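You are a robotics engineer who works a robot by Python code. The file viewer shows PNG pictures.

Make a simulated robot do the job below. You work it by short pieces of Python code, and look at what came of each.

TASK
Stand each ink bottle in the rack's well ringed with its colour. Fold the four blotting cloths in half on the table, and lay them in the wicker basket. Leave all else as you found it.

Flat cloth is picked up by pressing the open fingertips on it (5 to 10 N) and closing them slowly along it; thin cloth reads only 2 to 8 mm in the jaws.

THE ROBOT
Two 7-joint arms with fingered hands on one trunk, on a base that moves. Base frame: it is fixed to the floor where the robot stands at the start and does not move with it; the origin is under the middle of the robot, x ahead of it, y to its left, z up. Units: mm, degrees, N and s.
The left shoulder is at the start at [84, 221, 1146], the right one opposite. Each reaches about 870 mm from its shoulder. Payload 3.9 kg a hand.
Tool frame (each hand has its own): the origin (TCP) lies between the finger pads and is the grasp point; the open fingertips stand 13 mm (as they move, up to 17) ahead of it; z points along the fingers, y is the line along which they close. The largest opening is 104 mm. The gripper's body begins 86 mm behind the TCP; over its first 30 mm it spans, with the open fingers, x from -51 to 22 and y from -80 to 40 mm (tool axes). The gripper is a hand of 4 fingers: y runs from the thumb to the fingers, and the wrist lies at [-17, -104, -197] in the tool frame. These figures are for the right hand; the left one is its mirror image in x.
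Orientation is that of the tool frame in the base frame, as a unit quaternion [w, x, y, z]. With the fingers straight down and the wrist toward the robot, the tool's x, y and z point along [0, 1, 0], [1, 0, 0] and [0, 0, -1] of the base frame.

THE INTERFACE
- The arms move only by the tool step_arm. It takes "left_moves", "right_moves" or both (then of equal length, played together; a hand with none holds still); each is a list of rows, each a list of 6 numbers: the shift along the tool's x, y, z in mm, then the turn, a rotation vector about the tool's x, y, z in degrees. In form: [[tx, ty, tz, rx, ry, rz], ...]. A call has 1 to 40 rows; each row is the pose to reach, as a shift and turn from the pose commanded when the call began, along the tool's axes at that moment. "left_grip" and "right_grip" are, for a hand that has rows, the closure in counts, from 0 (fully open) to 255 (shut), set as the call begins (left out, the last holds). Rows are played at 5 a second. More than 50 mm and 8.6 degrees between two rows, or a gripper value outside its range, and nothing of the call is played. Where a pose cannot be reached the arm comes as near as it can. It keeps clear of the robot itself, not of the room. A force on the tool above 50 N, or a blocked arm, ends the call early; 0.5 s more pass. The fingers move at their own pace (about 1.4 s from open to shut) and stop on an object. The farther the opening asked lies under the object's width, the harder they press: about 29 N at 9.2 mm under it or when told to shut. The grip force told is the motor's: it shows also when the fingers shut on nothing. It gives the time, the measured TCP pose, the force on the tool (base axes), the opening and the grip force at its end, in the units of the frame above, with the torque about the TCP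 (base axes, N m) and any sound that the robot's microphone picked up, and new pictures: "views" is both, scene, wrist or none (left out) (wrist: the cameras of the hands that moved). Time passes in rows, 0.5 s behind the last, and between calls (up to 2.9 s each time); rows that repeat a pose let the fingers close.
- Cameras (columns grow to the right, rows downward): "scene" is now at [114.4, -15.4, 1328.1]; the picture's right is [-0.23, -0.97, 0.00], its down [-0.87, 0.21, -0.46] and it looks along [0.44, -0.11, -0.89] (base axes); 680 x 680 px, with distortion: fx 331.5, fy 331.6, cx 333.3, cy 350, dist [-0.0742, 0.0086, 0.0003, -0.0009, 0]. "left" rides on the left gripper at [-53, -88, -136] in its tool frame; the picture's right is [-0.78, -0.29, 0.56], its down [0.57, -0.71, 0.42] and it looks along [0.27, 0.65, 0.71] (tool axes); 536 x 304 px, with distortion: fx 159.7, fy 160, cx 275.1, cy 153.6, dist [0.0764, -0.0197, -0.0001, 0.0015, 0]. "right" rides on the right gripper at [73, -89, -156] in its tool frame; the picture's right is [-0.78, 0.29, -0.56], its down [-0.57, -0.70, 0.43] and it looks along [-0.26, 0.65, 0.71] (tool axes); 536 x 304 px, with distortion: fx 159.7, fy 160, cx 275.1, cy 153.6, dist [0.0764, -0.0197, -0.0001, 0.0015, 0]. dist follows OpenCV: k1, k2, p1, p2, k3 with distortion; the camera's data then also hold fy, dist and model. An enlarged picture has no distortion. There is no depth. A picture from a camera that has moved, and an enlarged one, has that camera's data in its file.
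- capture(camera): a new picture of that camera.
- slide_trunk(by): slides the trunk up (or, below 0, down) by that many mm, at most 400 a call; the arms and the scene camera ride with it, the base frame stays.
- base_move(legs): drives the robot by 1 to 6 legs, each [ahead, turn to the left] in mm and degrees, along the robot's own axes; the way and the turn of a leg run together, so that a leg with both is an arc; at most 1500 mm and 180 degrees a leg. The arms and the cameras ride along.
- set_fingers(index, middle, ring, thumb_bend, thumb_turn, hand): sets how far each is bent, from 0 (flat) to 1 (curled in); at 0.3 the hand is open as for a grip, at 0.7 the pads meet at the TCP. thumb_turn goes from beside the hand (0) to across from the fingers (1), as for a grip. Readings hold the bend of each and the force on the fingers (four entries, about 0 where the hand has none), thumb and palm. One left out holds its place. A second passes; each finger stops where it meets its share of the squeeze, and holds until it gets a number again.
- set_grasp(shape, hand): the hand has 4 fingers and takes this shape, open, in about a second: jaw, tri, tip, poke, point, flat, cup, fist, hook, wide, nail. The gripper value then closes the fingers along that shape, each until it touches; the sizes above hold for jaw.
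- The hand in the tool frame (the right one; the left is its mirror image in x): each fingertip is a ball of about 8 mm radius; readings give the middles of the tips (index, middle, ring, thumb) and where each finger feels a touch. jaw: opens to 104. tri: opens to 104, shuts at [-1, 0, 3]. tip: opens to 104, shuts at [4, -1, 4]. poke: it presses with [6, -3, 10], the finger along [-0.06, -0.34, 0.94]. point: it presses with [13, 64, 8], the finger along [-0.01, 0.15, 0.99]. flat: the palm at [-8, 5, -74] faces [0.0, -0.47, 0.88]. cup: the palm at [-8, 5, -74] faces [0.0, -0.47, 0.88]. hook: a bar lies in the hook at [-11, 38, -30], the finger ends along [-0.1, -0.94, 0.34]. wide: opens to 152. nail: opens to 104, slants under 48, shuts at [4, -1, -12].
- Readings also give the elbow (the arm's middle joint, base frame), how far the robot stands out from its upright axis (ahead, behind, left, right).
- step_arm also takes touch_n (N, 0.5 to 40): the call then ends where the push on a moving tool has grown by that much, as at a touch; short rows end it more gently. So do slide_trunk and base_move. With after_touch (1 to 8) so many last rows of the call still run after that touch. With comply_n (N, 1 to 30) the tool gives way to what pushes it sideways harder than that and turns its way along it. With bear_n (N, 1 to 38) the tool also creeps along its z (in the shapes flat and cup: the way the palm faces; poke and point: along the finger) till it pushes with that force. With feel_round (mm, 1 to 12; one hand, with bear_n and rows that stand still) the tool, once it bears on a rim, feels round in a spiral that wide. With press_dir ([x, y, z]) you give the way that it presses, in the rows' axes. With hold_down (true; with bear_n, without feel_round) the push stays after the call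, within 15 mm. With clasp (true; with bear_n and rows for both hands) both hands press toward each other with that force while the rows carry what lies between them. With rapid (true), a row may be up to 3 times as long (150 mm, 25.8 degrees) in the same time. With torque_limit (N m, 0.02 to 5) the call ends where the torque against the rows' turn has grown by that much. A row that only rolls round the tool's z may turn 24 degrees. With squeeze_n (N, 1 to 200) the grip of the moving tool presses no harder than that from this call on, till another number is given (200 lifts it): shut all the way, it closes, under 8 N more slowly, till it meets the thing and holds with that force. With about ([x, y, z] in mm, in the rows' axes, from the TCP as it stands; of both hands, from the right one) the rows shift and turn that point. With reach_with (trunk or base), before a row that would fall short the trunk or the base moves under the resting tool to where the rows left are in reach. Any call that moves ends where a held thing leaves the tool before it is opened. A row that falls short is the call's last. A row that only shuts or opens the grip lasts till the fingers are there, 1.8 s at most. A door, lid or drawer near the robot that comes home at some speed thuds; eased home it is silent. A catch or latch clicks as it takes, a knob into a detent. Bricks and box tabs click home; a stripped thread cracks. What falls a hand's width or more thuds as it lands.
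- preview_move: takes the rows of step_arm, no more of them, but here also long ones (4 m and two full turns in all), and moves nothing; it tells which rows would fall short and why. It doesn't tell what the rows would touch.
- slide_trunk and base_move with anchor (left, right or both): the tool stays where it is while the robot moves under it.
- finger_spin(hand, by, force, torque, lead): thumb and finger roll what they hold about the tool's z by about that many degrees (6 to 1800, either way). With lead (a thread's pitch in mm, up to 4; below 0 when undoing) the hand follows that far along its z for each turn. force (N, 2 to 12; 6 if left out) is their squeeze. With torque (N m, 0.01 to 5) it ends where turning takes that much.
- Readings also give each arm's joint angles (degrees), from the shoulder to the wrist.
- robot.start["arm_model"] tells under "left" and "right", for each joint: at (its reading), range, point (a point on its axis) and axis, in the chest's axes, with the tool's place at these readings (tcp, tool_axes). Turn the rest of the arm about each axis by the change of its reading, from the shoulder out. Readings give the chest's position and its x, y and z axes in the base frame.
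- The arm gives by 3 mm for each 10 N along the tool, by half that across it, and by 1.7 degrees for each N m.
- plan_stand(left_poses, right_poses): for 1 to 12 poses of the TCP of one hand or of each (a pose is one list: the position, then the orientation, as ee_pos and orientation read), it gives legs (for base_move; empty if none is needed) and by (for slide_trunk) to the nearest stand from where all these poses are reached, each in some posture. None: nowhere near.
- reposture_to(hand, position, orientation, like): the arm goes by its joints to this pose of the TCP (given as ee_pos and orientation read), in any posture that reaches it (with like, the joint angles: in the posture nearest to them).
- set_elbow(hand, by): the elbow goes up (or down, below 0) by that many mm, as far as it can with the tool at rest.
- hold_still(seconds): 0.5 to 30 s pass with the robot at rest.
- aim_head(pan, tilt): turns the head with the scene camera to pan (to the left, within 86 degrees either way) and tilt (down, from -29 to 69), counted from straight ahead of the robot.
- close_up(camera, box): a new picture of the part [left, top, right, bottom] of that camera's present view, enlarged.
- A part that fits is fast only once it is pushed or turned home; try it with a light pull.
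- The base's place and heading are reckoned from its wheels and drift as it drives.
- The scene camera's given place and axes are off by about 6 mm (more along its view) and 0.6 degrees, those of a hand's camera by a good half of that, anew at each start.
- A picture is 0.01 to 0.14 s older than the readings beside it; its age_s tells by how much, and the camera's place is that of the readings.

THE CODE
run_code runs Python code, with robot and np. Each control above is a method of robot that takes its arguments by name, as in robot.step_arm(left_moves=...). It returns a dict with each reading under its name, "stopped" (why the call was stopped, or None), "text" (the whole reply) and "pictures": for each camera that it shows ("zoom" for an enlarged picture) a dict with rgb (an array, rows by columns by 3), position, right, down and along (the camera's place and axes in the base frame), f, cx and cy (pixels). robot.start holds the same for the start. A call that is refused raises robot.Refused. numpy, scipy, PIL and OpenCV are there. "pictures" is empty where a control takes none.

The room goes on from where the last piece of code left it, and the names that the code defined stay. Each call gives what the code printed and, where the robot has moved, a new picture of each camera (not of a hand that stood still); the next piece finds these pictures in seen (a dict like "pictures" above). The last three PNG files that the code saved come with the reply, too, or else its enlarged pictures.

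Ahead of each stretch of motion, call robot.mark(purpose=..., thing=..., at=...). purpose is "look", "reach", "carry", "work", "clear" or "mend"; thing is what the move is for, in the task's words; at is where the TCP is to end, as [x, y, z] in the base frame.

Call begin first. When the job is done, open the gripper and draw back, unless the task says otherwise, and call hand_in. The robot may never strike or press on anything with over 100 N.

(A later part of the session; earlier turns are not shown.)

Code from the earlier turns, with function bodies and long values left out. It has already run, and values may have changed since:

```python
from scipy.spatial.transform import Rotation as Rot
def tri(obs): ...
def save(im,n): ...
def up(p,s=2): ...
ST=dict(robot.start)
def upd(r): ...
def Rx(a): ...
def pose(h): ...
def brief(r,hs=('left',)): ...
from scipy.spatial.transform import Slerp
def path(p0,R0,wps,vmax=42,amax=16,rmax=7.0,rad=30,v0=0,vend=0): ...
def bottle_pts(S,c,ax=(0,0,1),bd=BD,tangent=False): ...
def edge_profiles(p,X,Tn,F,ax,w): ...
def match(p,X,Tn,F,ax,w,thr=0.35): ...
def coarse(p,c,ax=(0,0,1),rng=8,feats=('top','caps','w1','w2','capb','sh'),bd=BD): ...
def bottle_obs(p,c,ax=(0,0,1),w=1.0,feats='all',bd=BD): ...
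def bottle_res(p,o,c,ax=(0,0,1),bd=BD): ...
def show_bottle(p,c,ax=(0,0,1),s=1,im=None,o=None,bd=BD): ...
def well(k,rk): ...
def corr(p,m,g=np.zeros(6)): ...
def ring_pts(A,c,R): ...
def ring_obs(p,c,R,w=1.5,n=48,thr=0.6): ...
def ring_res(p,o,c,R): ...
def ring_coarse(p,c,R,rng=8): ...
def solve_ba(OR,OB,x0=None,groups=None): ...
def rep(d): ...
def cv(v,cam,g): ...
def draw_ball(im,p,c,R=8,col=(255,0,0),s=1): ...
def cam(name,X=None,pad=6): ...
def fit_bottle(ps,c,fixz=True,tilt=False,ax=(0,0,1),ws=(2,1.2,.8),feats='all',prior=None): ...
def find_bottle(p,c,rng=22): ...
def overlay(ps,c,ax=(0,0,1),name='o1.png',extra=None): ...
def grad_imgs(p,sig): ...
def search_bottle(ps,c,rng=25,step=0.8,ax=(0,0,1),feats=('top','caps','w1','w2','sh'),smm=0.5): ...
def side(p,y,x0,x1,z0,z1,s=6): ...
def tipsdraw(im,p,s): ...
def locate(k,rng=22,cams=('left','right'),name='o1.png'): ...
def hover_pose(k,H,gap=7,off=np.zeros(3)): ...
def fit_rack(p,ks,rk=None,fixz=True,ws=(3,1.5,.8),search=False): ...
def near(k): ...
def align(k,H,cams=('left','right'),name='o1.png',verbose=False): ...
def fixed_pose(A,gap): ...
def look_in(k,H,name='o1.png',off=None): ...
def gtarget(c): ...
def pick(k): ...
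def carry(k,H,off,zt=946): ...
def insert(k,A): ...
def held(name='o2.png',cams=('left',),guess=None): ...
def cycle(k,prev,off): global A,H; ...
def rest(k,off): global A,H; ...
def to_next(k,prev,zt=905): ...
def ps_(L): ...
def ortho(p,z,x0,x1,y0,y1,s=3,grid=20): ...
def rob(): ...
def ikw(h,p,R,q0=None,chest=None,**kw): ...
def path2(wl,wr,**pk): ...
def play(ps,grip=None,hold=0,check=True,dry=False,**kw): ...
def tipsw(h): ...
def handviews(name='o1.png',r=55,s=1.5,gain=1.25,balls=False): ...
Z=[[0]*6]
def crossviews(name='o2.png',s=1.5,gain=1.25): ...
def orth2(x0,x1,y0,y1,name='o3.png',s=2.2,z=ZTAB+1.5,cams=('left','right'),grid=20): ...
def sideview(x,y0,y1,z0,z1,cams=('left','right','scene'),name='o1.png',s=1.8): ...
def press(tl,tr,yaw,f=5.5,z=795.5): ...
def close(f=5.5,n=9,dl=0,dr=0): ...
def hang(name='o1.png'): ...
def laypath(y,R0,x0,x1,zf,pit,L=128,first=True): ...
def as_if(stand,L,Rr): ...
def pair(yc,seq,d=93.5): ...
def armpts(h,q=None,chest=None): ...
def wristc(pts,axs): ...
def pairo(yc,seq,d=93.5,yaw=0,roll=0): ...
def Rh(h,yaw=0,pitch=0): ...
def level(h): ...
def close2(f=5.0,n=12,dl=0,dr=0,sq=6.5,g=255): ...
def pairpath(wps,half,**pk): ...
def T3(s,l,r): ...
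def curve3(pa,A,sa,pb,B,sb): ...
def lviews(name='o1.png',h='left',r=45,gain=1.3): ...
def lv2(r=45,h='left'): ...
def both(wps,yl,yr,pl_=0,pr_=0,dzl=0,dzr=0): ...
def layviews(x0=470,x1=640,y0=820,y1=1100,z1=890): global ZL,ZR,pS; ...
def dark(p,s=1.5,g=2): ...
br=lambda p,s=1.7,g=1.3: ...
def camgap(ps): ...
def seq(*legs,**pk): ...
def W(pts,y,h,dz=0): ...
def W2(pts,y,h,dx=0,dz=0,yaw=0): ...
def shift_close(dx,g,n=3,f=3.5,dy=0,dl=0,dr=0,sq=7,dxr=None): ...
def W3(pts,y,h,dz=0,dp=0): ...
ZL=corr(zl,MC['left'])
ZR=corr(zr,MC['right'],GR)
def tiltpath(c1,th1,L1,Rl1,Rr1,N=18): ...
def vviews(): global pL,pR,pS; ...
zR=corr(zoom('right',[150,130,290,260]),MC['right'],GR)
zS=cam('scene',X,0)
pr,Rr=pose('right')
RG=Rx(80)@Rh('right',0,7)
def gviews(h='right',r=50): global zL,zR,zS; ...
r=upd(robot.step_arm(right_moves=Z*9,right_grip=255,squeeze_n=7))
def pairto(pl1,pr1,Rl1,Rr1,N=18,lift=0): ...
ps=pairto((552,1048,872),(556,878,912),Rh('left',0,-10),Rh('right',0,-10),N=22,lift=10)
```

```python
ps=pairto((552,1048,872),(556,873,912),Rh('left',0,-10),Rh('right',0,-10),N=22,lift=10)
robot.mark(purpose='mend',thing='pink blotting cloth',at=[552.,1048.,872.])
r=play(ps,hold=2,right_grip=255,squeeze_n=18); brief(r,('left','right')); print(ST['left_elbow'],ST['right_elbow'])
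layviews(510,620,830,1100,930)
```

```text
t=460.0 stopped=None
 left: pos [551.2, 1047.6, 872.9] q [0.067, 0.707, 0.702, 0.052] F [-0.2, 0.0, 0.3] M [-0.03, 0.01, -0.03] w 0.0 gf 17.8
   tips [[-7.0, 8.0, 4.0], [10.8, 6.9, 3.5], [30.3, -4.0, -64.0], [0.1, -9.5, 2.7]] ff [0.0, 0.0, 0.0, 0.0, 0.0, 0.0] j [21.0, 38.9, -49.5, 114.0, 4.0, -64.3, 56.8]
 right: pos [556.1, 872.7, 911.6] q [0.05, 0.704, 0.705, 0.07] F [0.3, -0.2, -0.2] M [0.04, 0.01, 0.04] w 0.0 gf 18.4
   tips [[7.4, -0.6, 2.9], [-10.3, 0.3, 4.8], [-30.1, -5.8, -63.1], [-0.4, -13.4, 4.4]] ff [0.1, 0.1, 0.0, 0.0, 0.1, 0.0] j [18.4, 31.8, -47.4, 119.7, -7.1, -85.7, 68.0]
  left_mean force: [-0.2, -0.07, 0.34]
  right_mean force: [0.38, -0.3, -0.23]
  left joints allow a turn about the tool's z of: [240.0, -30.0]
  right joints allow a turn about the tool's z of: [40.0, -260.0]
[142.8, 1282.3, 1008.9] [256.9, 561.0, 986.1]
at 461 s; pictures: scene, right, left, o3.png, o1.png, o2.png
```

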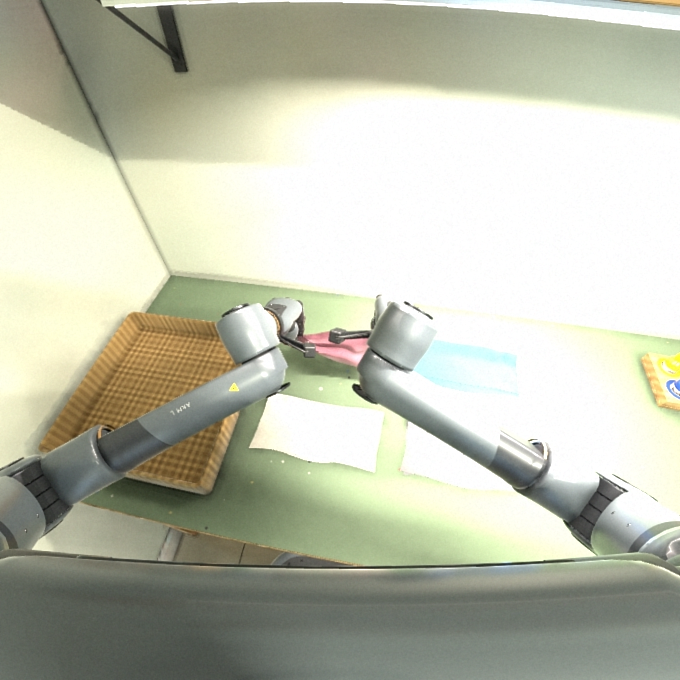

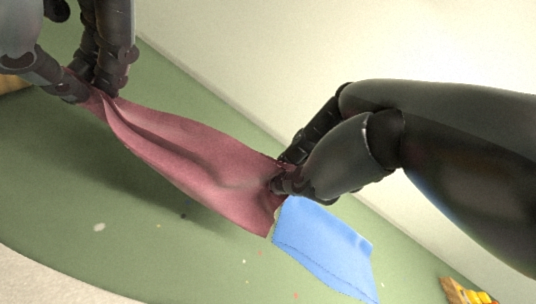

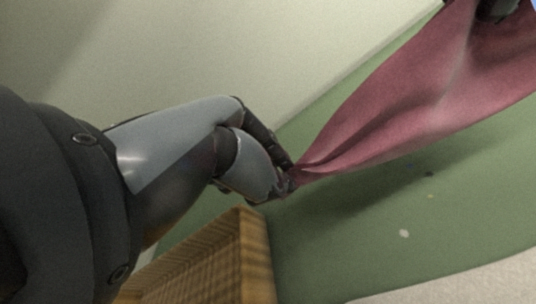

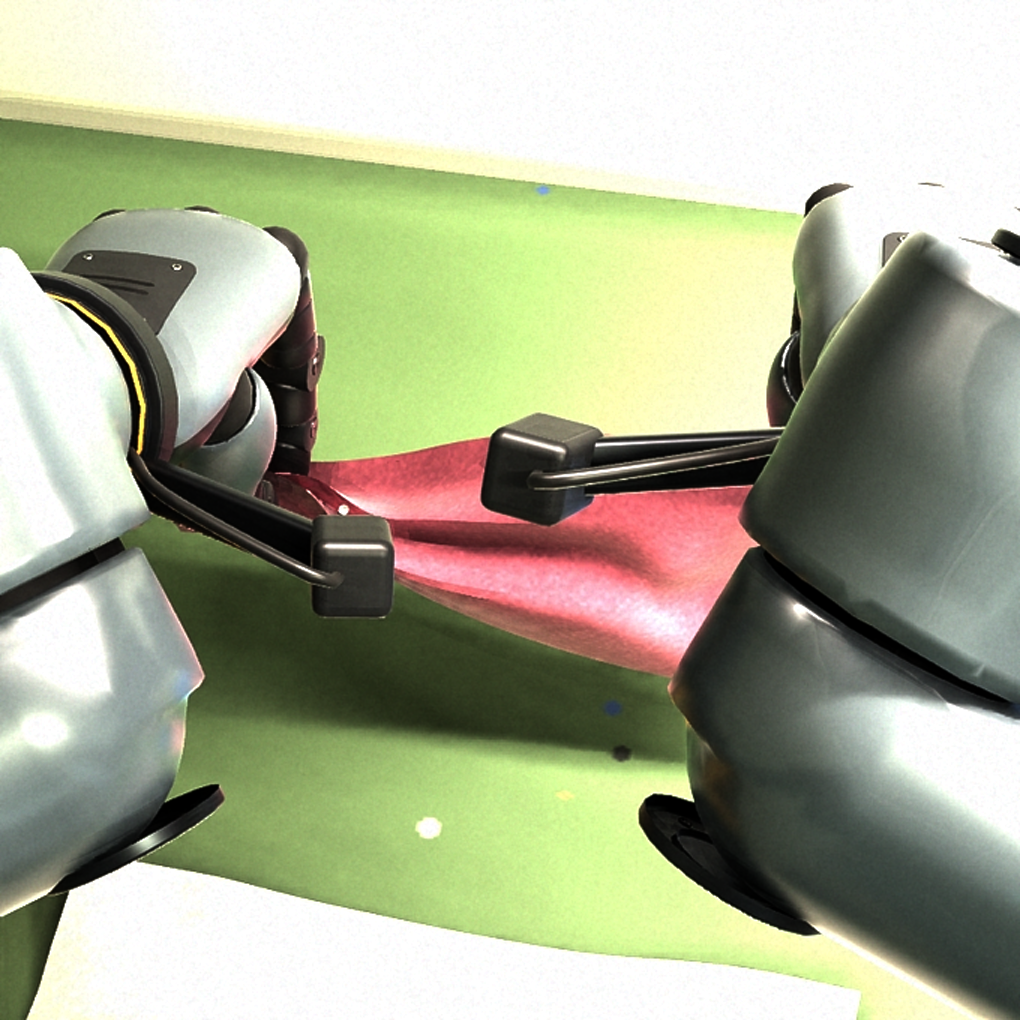

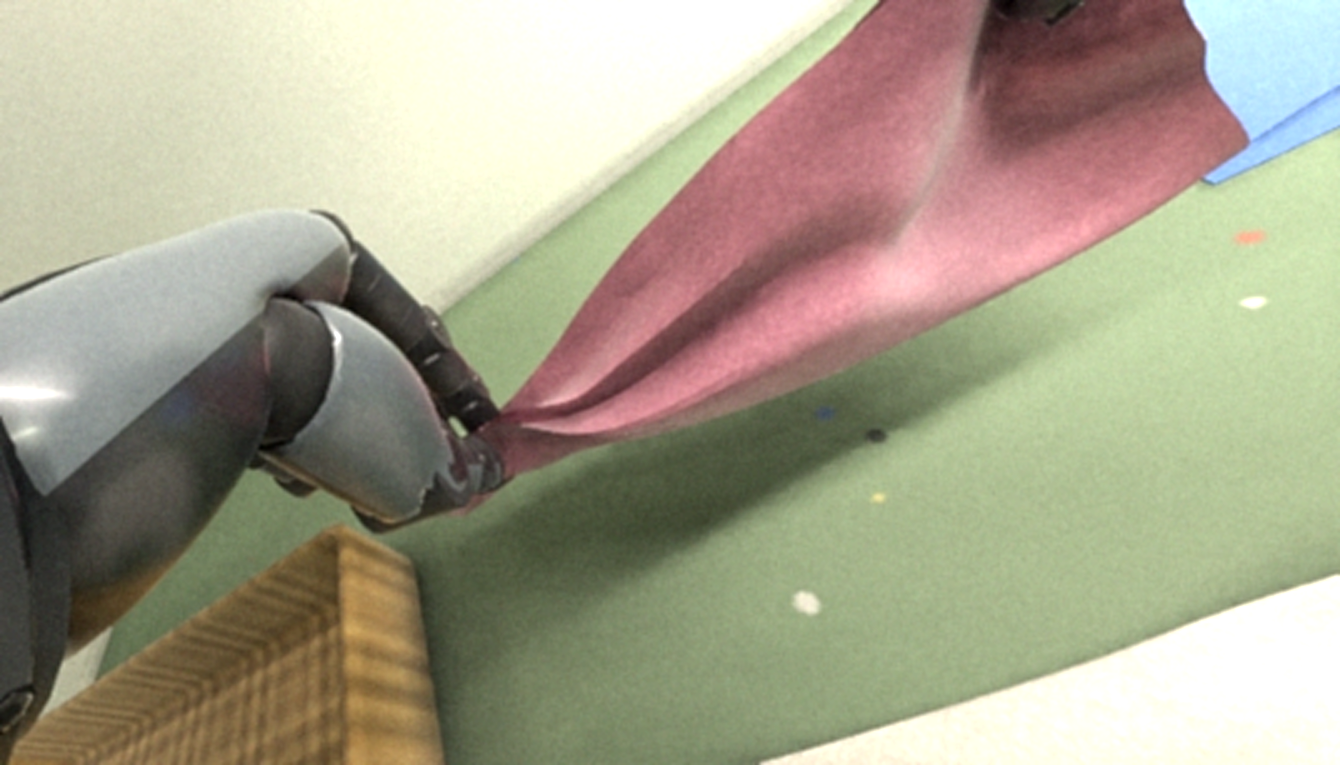

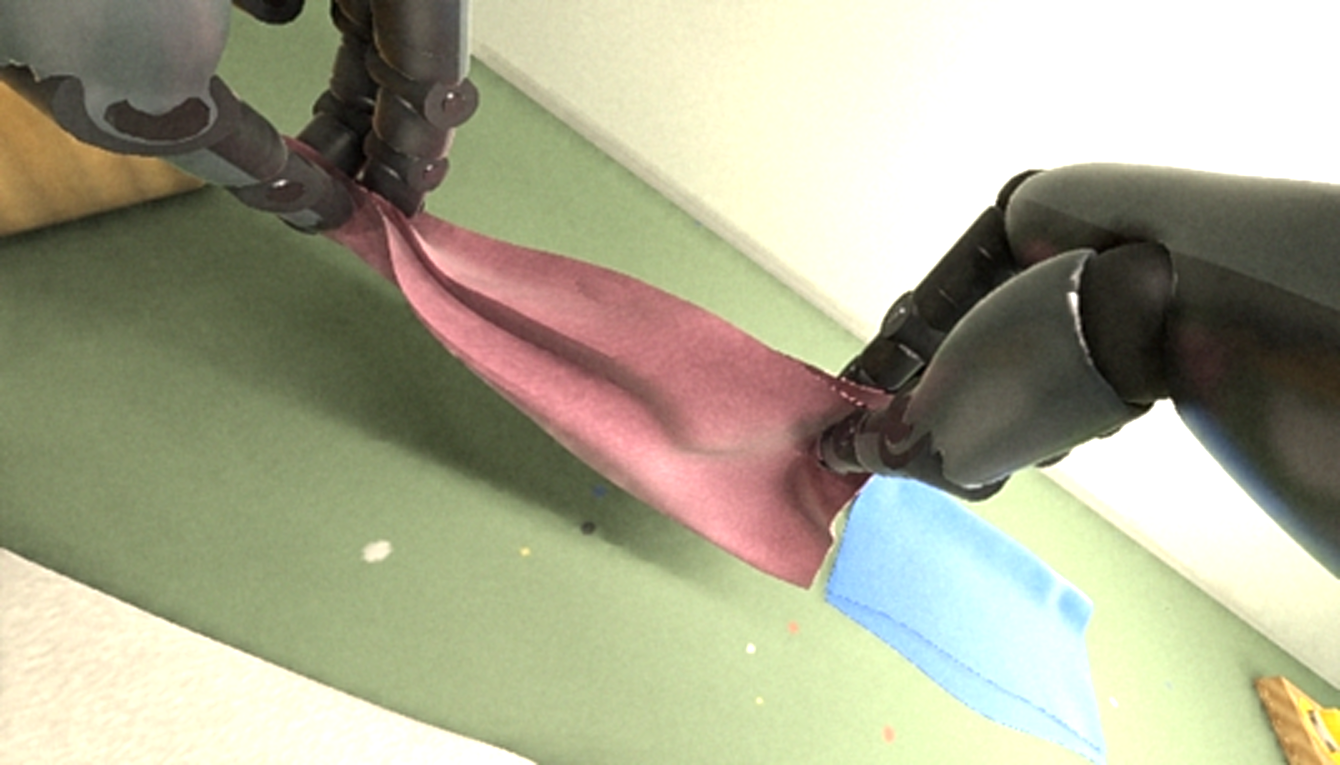

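```python
print('crease R end',tri([(ZL,1249/2.5,143/2.5),(ZR,809/2.5,589/2.5)]))
curve3(ZR,[(400,288),(450,350),(530,417),(620,480),(720,541)],2.5,ZL,[(455,516),(520,477),(620,441),(760,400),(900,342),(1050,266),(1200,180)],2.5)
XL=np.array([(x,y,z) for x in (530,590) for y in (1030,1100) for z in (810,870)],float)
lL=cam('left',XL,0); rL=cam('right',XL,0); sL=cam('scene',XL,0)
save(np.hstack([br(lL,1.6,1.8),br(rL,1.6,1.8)]),'o1.png')
```

```text
crease R end (array([528.28, 834.04, 835.06]), [0.2, 0.2])
(400, 288) [ 552.3 1029.   839.5] [0.0, 0.0]
(450, 350) [533.2 995.6 853.9] [0.0, 0.0]
(530, 417) [534.  966.4 838.7] [0.0, 0.0]
(620, 480) [537.7 926.8 820.6] [0.0, 0.0]
(720, 541) [539.5 873.3 810.6] [0.0, 0.0]
at 461 s; pictures: o1.png
```

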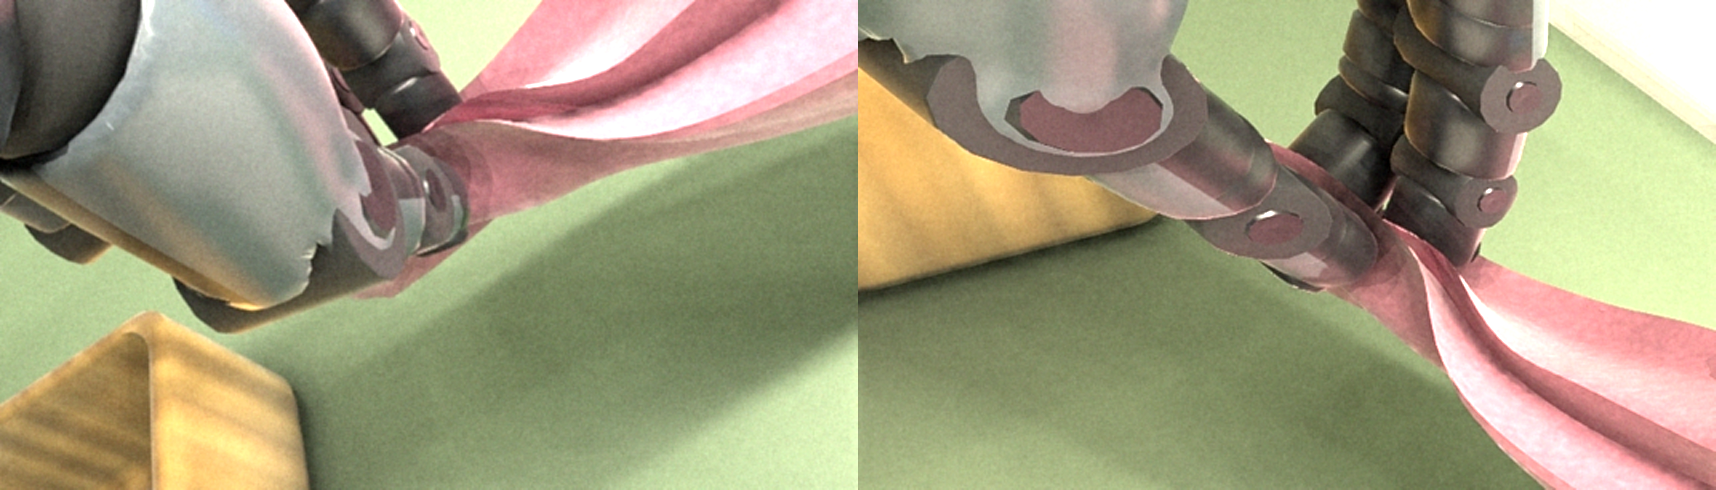

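```python
ps=pairto((530,1048,850),(545,873,888),Rh('left',0,20),Rh('right',0,14),N=8)
print(camgap(ps))
robot.mark(purpose='mend',thing='pink blotting cloth',at=[530.,1048.,850.])
r=play(ps,hold=1); brief(r,('left','right')); print(ST['left_elbow'],ST['right_elbow'])
layviews(480,620,830,1100,890)
```

```text
78
t=462.8 stopped=None
 left: pos [529.6, 1047.7, 849.5] q [-0.117, 0.695, 0.697, -0.135] F [0.0, -0.1, 0.2] M [-0.01, -0.01, 0.0] w 0.0 gf 18.0
   tips [[-7.0, 8.0, 4.0], [11.3, 6.2, 4.1], [30.3, -4.0, -64.0], [0.1, -9.5, 2.7]] ff [0.0, 0.0, 0.0, 0.1, 0.1, 0.1] j [33.4, 33.3, -46.6, 103.0, 36.4, -86.1, 46.8]
 right: pos [544.7, 873.1, 887.6] q [-0.097, 0.702, 0.7, -0.082] F [0.3, -0.5, -0.2] M [0.09, 0.02, 0.03] w 0.0 gf 18.2
   tips [[7.4, -0.6, 2.9], [-10.9, 1.0, 3.8], [-30.1, -5.8, -63.1], [-0.4, -13.4, 4.4]] ff [0.0, 0.0, 0.1, 0.1, 0.0, 0.0] j [24.6, 26.2, -39.0, 111.9, 18.3, -98.3, 60.3]
  left joints allow a turn about the tool's z of: [120.0, -20.0]
  right joints allow a turn about the tool's z of: [30.0, -230.0]
[208.0, 1258.9, 1028.1] [285.8, 594.0, 991.1]
at 464 s; pictures: scene, right, left, o3.png, o1.png, o2.png
```

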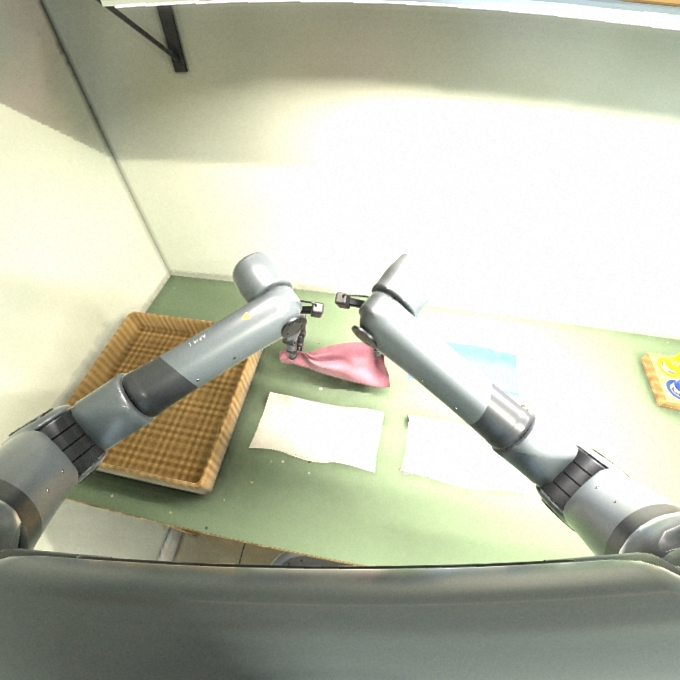

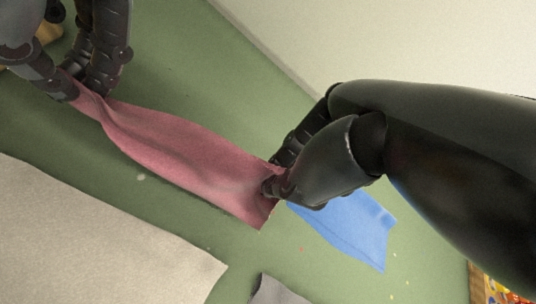

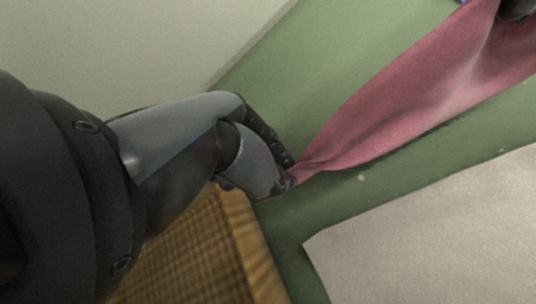

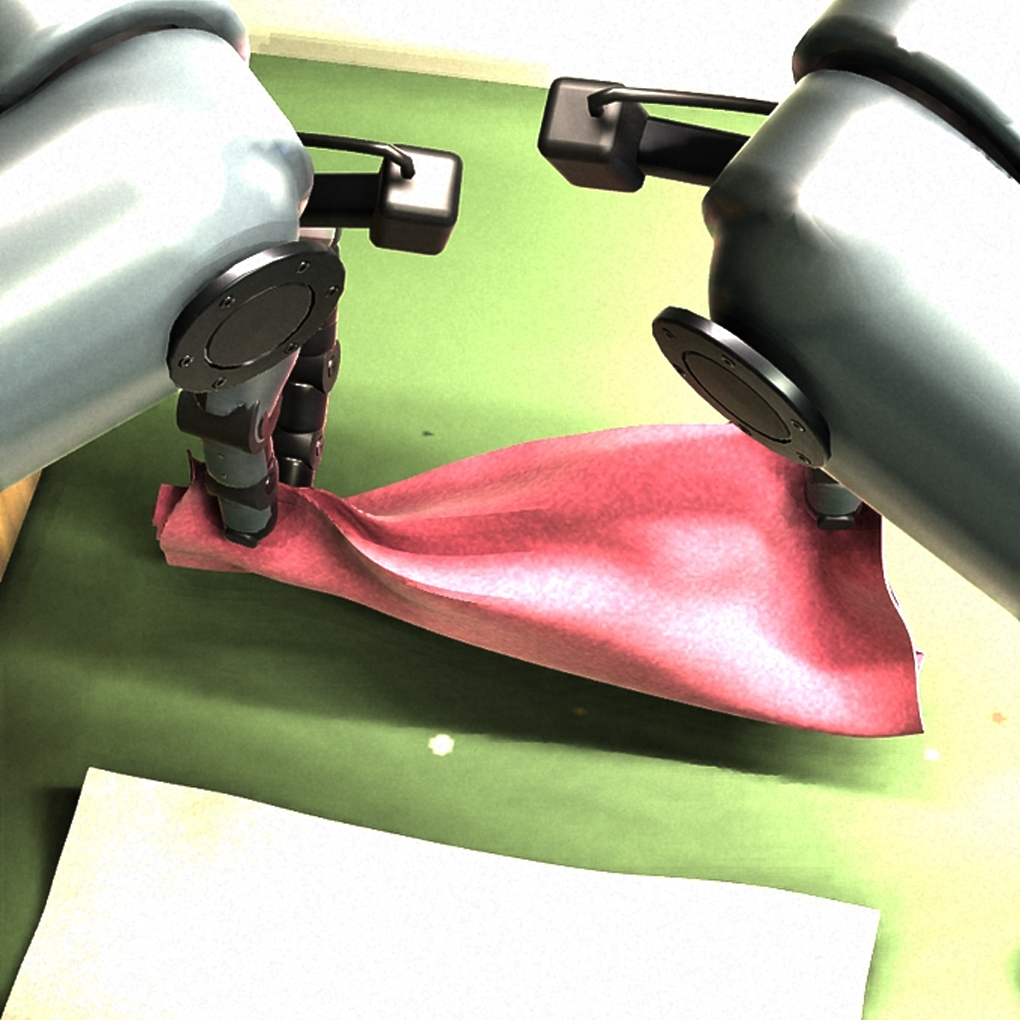

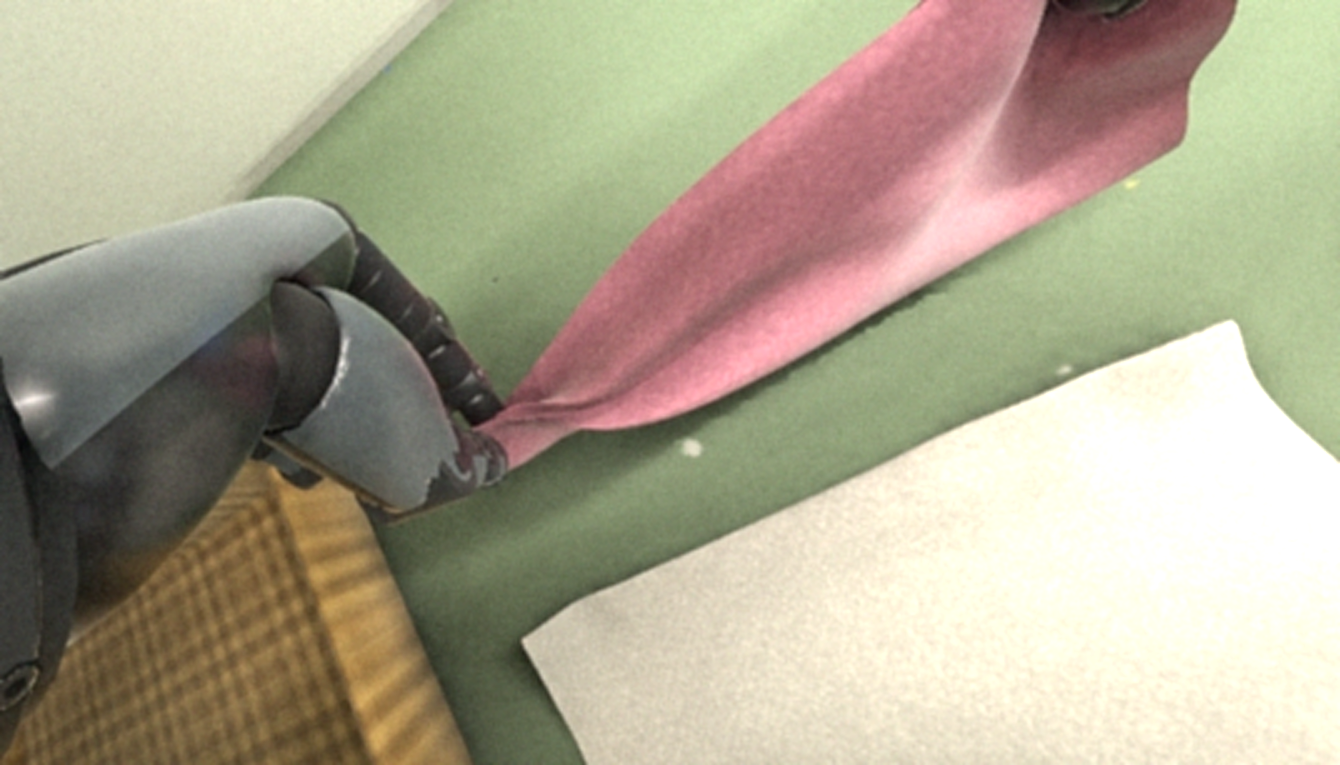

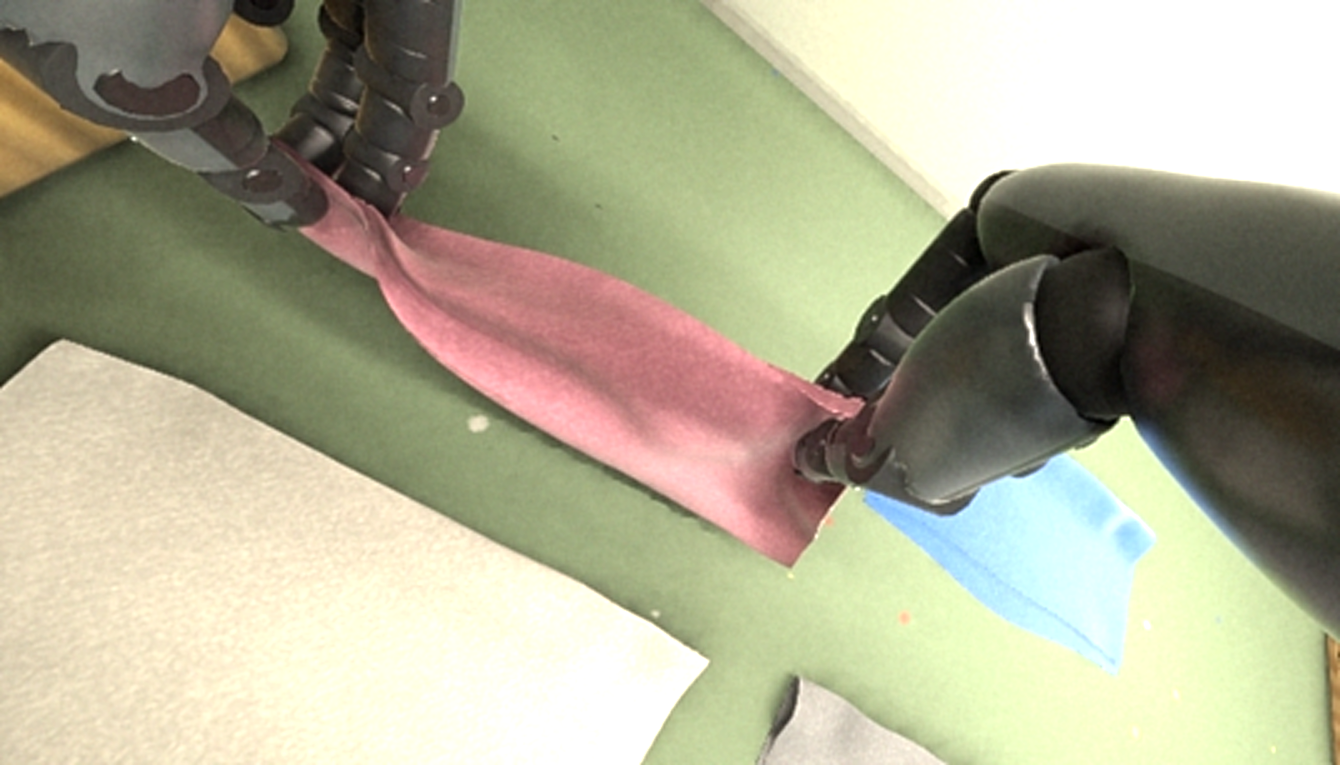

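```python
robot.mark(purpose='mend',thing='pink blotting cloth',at=[575.,1048.,826.])
wl=[((545,1047,843),Rh('left',0,20),10),((578,1046,826),Rh('left',0,20))]
wr=[((572,874,860),Rh('right',0,16),10),((612,874,834),Rh('right',0,20))]
ps=path2(wl,wr,vmax=12,amax=4,rmax=3)
print(len(ps['left']),camgap(ps),np.round([np.linalg.norm(a[0]-b[0]) for a,b in zip(ps['left'],ps['right'])]))
r=play(ps,hold=1); brief(r,('left','right'))
layviews(490,650,830,1100,850)
```

```text
11 67 [179. 178. 177. 176. 175. 175. 175. 175. 175. 175. 176.]
t=466.5 stopped=None
 left: pos [578.5, 1046.5, 826.3] q [-0.117, 0.695, 0.698, -0.128] F [-0.1, 0.0, 0.6] M [0.01, -0.01, 0.0] w 0.0 gf 18.1
   tips [[-7.0, 8.0, 4.0], [11.3, 6.2, 4.1], [30.3, -4.0, -64.0], [0.1, -9.5, 2.7]] ff [0.0, 0.0, 0.0, 0.0, 0.1, 0.0] j [39.2, 27.9, -48.5, 88.2, 36.6, -80.3, 43.1]
 right: pos [611.9, 874.2, 834.6] q [-0.134, 0.697, 0.695, -0.114] F [0.3, -0.5, -0.1] M [0.08, 0.02, 0.01] w 0.0 gf 17.4
   tips [[7.4, -0.6, 2.9], [-10.9, 1.0, 3.8], [-30.1, -5.8, -63.1], [0.2, -12.3, 3.8]] ff [0.0, 0.1, 0.1, 0.0, 0.0, 0.1] j [32.8, 22.4, -37.8, 88.7, 25.3, -88.5, 53.6]
  left joints allow a turn about the tool's z of: [90.0, -30.0]
  right joints allow a turn about the tool's z of: [20.0, -110.0]
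at 467 s; pictures: scene, right, left, o3.png, o1.png, o2.png
```

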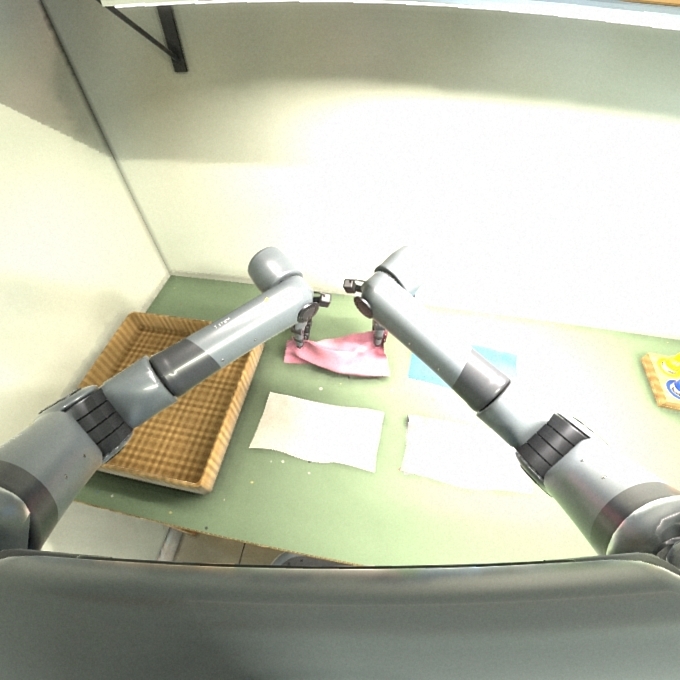

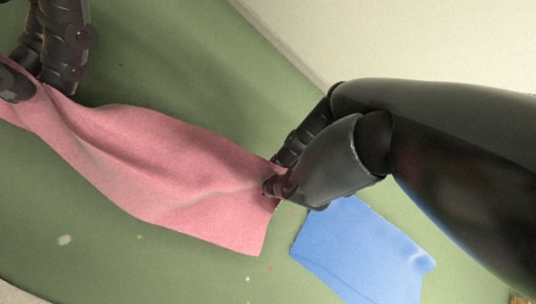

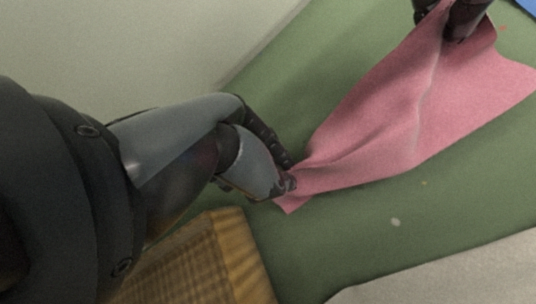

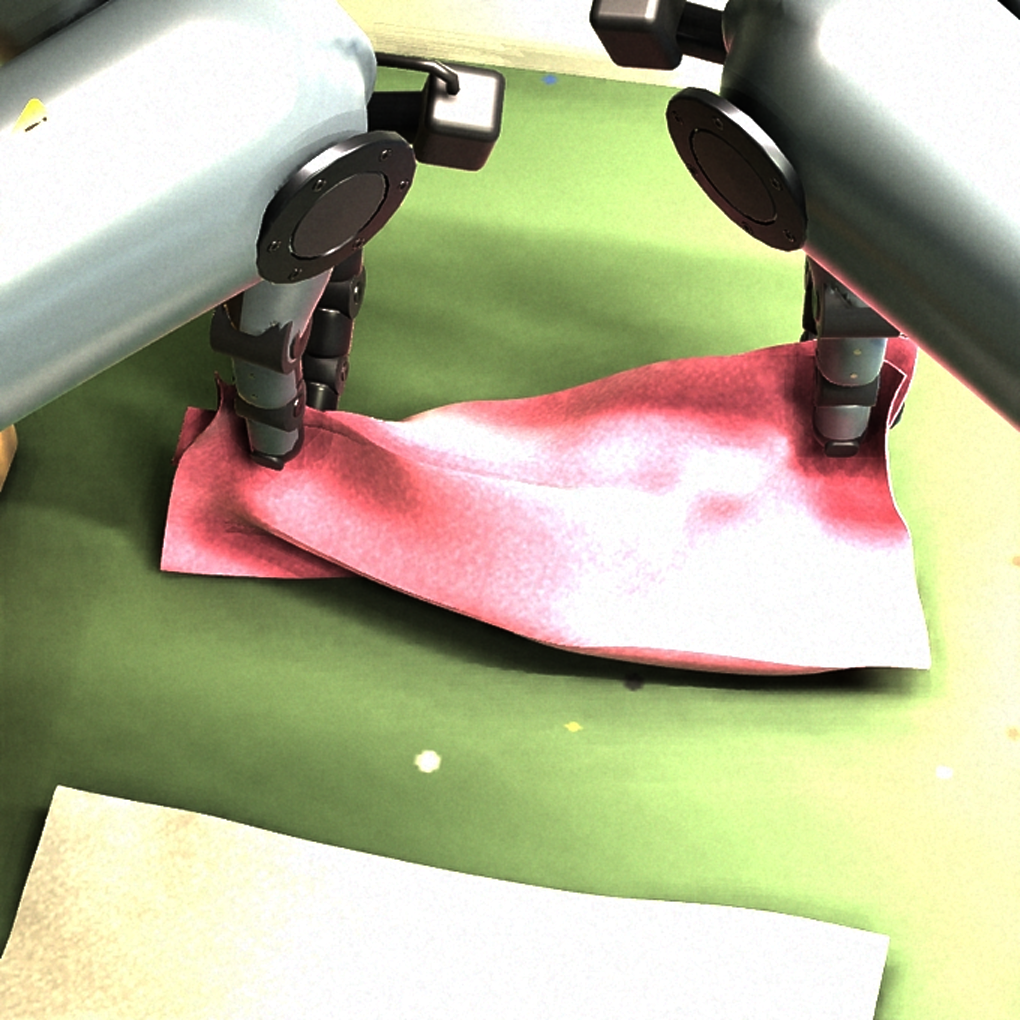

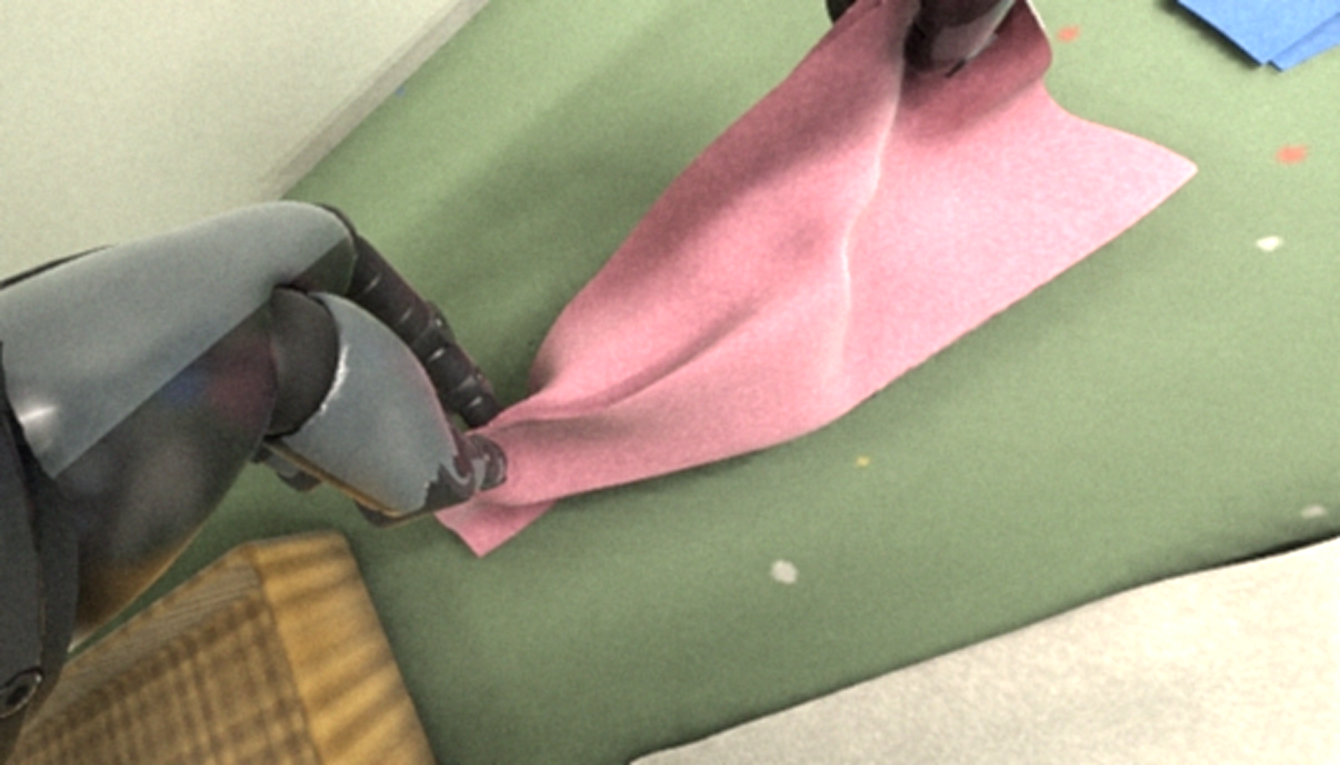

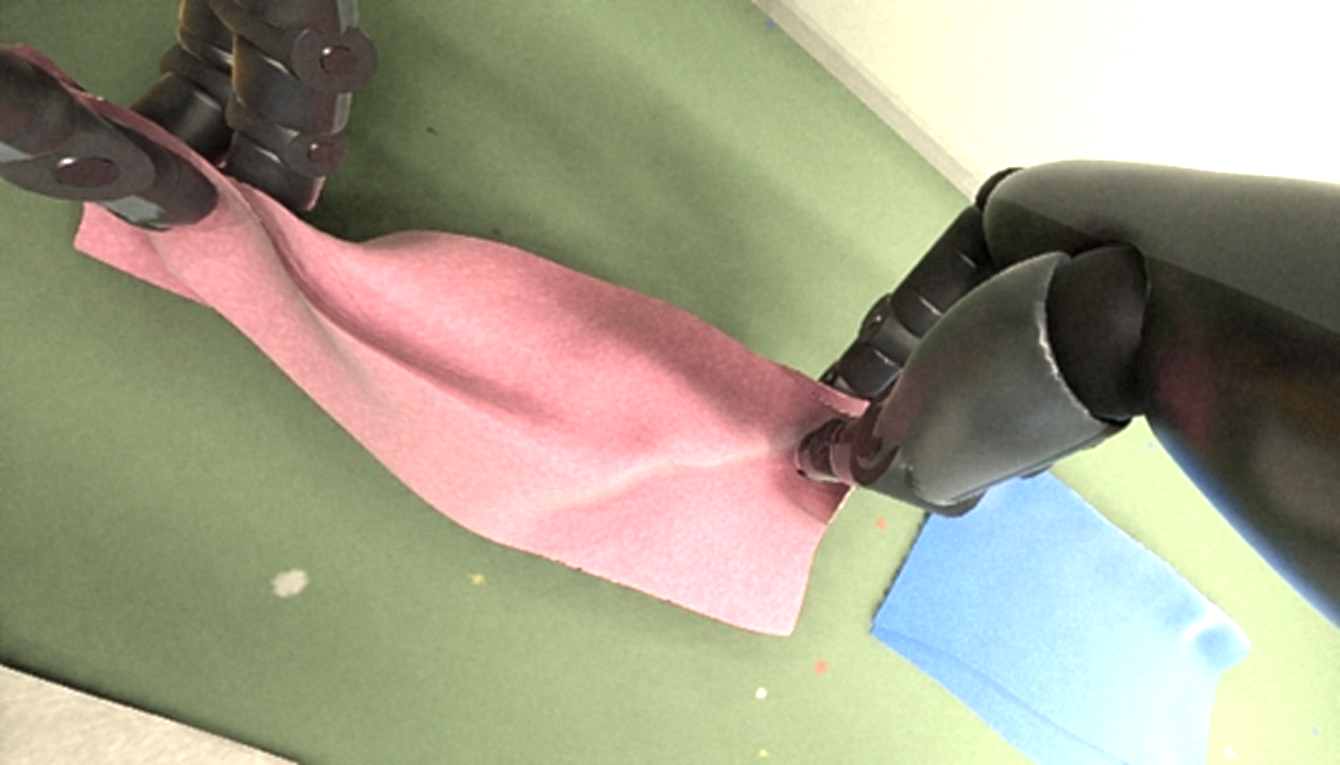

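```python
robot.mark(purpose='mend',thing='pink blotting cloth',at=[618.,1049.,824.])
wl=[((592,1048,838),Rh('left',0,18),10),((618,1049,826),Rh('left',0,12))]
wr=[((628,872,838),Rh('right',0,21),10),((652,872,826),Rh('right',0,20))]
ps=path2(wl,wr,vmax=12,amax=4,rmax=3)
print(len(ps['left']),camgap(ps),np.round([np.linalg.norm(a[0]-b[0]) for a,b in zip(ps['left'],ps['right'])]))
r=play(ps,hold=1); brief(r,('left','right'))
layviews(520,680,830,1100,850)
```

```text
7 73 [176. 177. 179. 180. 180. 180. 180.]
t=469.4 stopped=None
 left: pos [617.5, 1048.9, 825.4] q [-0.071, 0.702, 0.703, -0.086] F [-0.1, -0.1, 0.3] M [0.01, 0.01, 0.01] w 0.0 gf 17.5
   tips [[-7.0, 8.0, 4.0], [11.3, 6.2, 4.1], [30.3, -4.0, -64.0], [0.1, -9.5, 2.7]] ff [0.2, 0.0, 0.1, 0.1, 0.0, 0.1] j [40.5, 26.5, -49.0, 83.4, 32.2, -72.2, 42.6]
 right: pos [652.4, 871.9, 825.5] q [-0.136, 0.699, 0.692, -0.116] F [0.3, -0.4, -0.2] M [0.06, 0.02, 0.01] w 0.0 gf 18.1
   tips [[7.1, 1.5, 3.4], [-10.9, 1.0, 3.8], [-30.1, -5.8, -63.1], [0.2, -12.3, 3.8]] ff [0.0, 0.1, 0.0, 0.1, 0.0, 0.0] j [38.6, 20.5, -37.3, 76.8, 27.6, -83.8, 50.3]
  left joints allow a turn about the tool's z of: [80.0, -40.0]
  right joints allow a turn about the tool's z of: [30.0, -80.0]
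at 469 s; pictures: scene, right, left, o3.png, o1.png, o2.png
```

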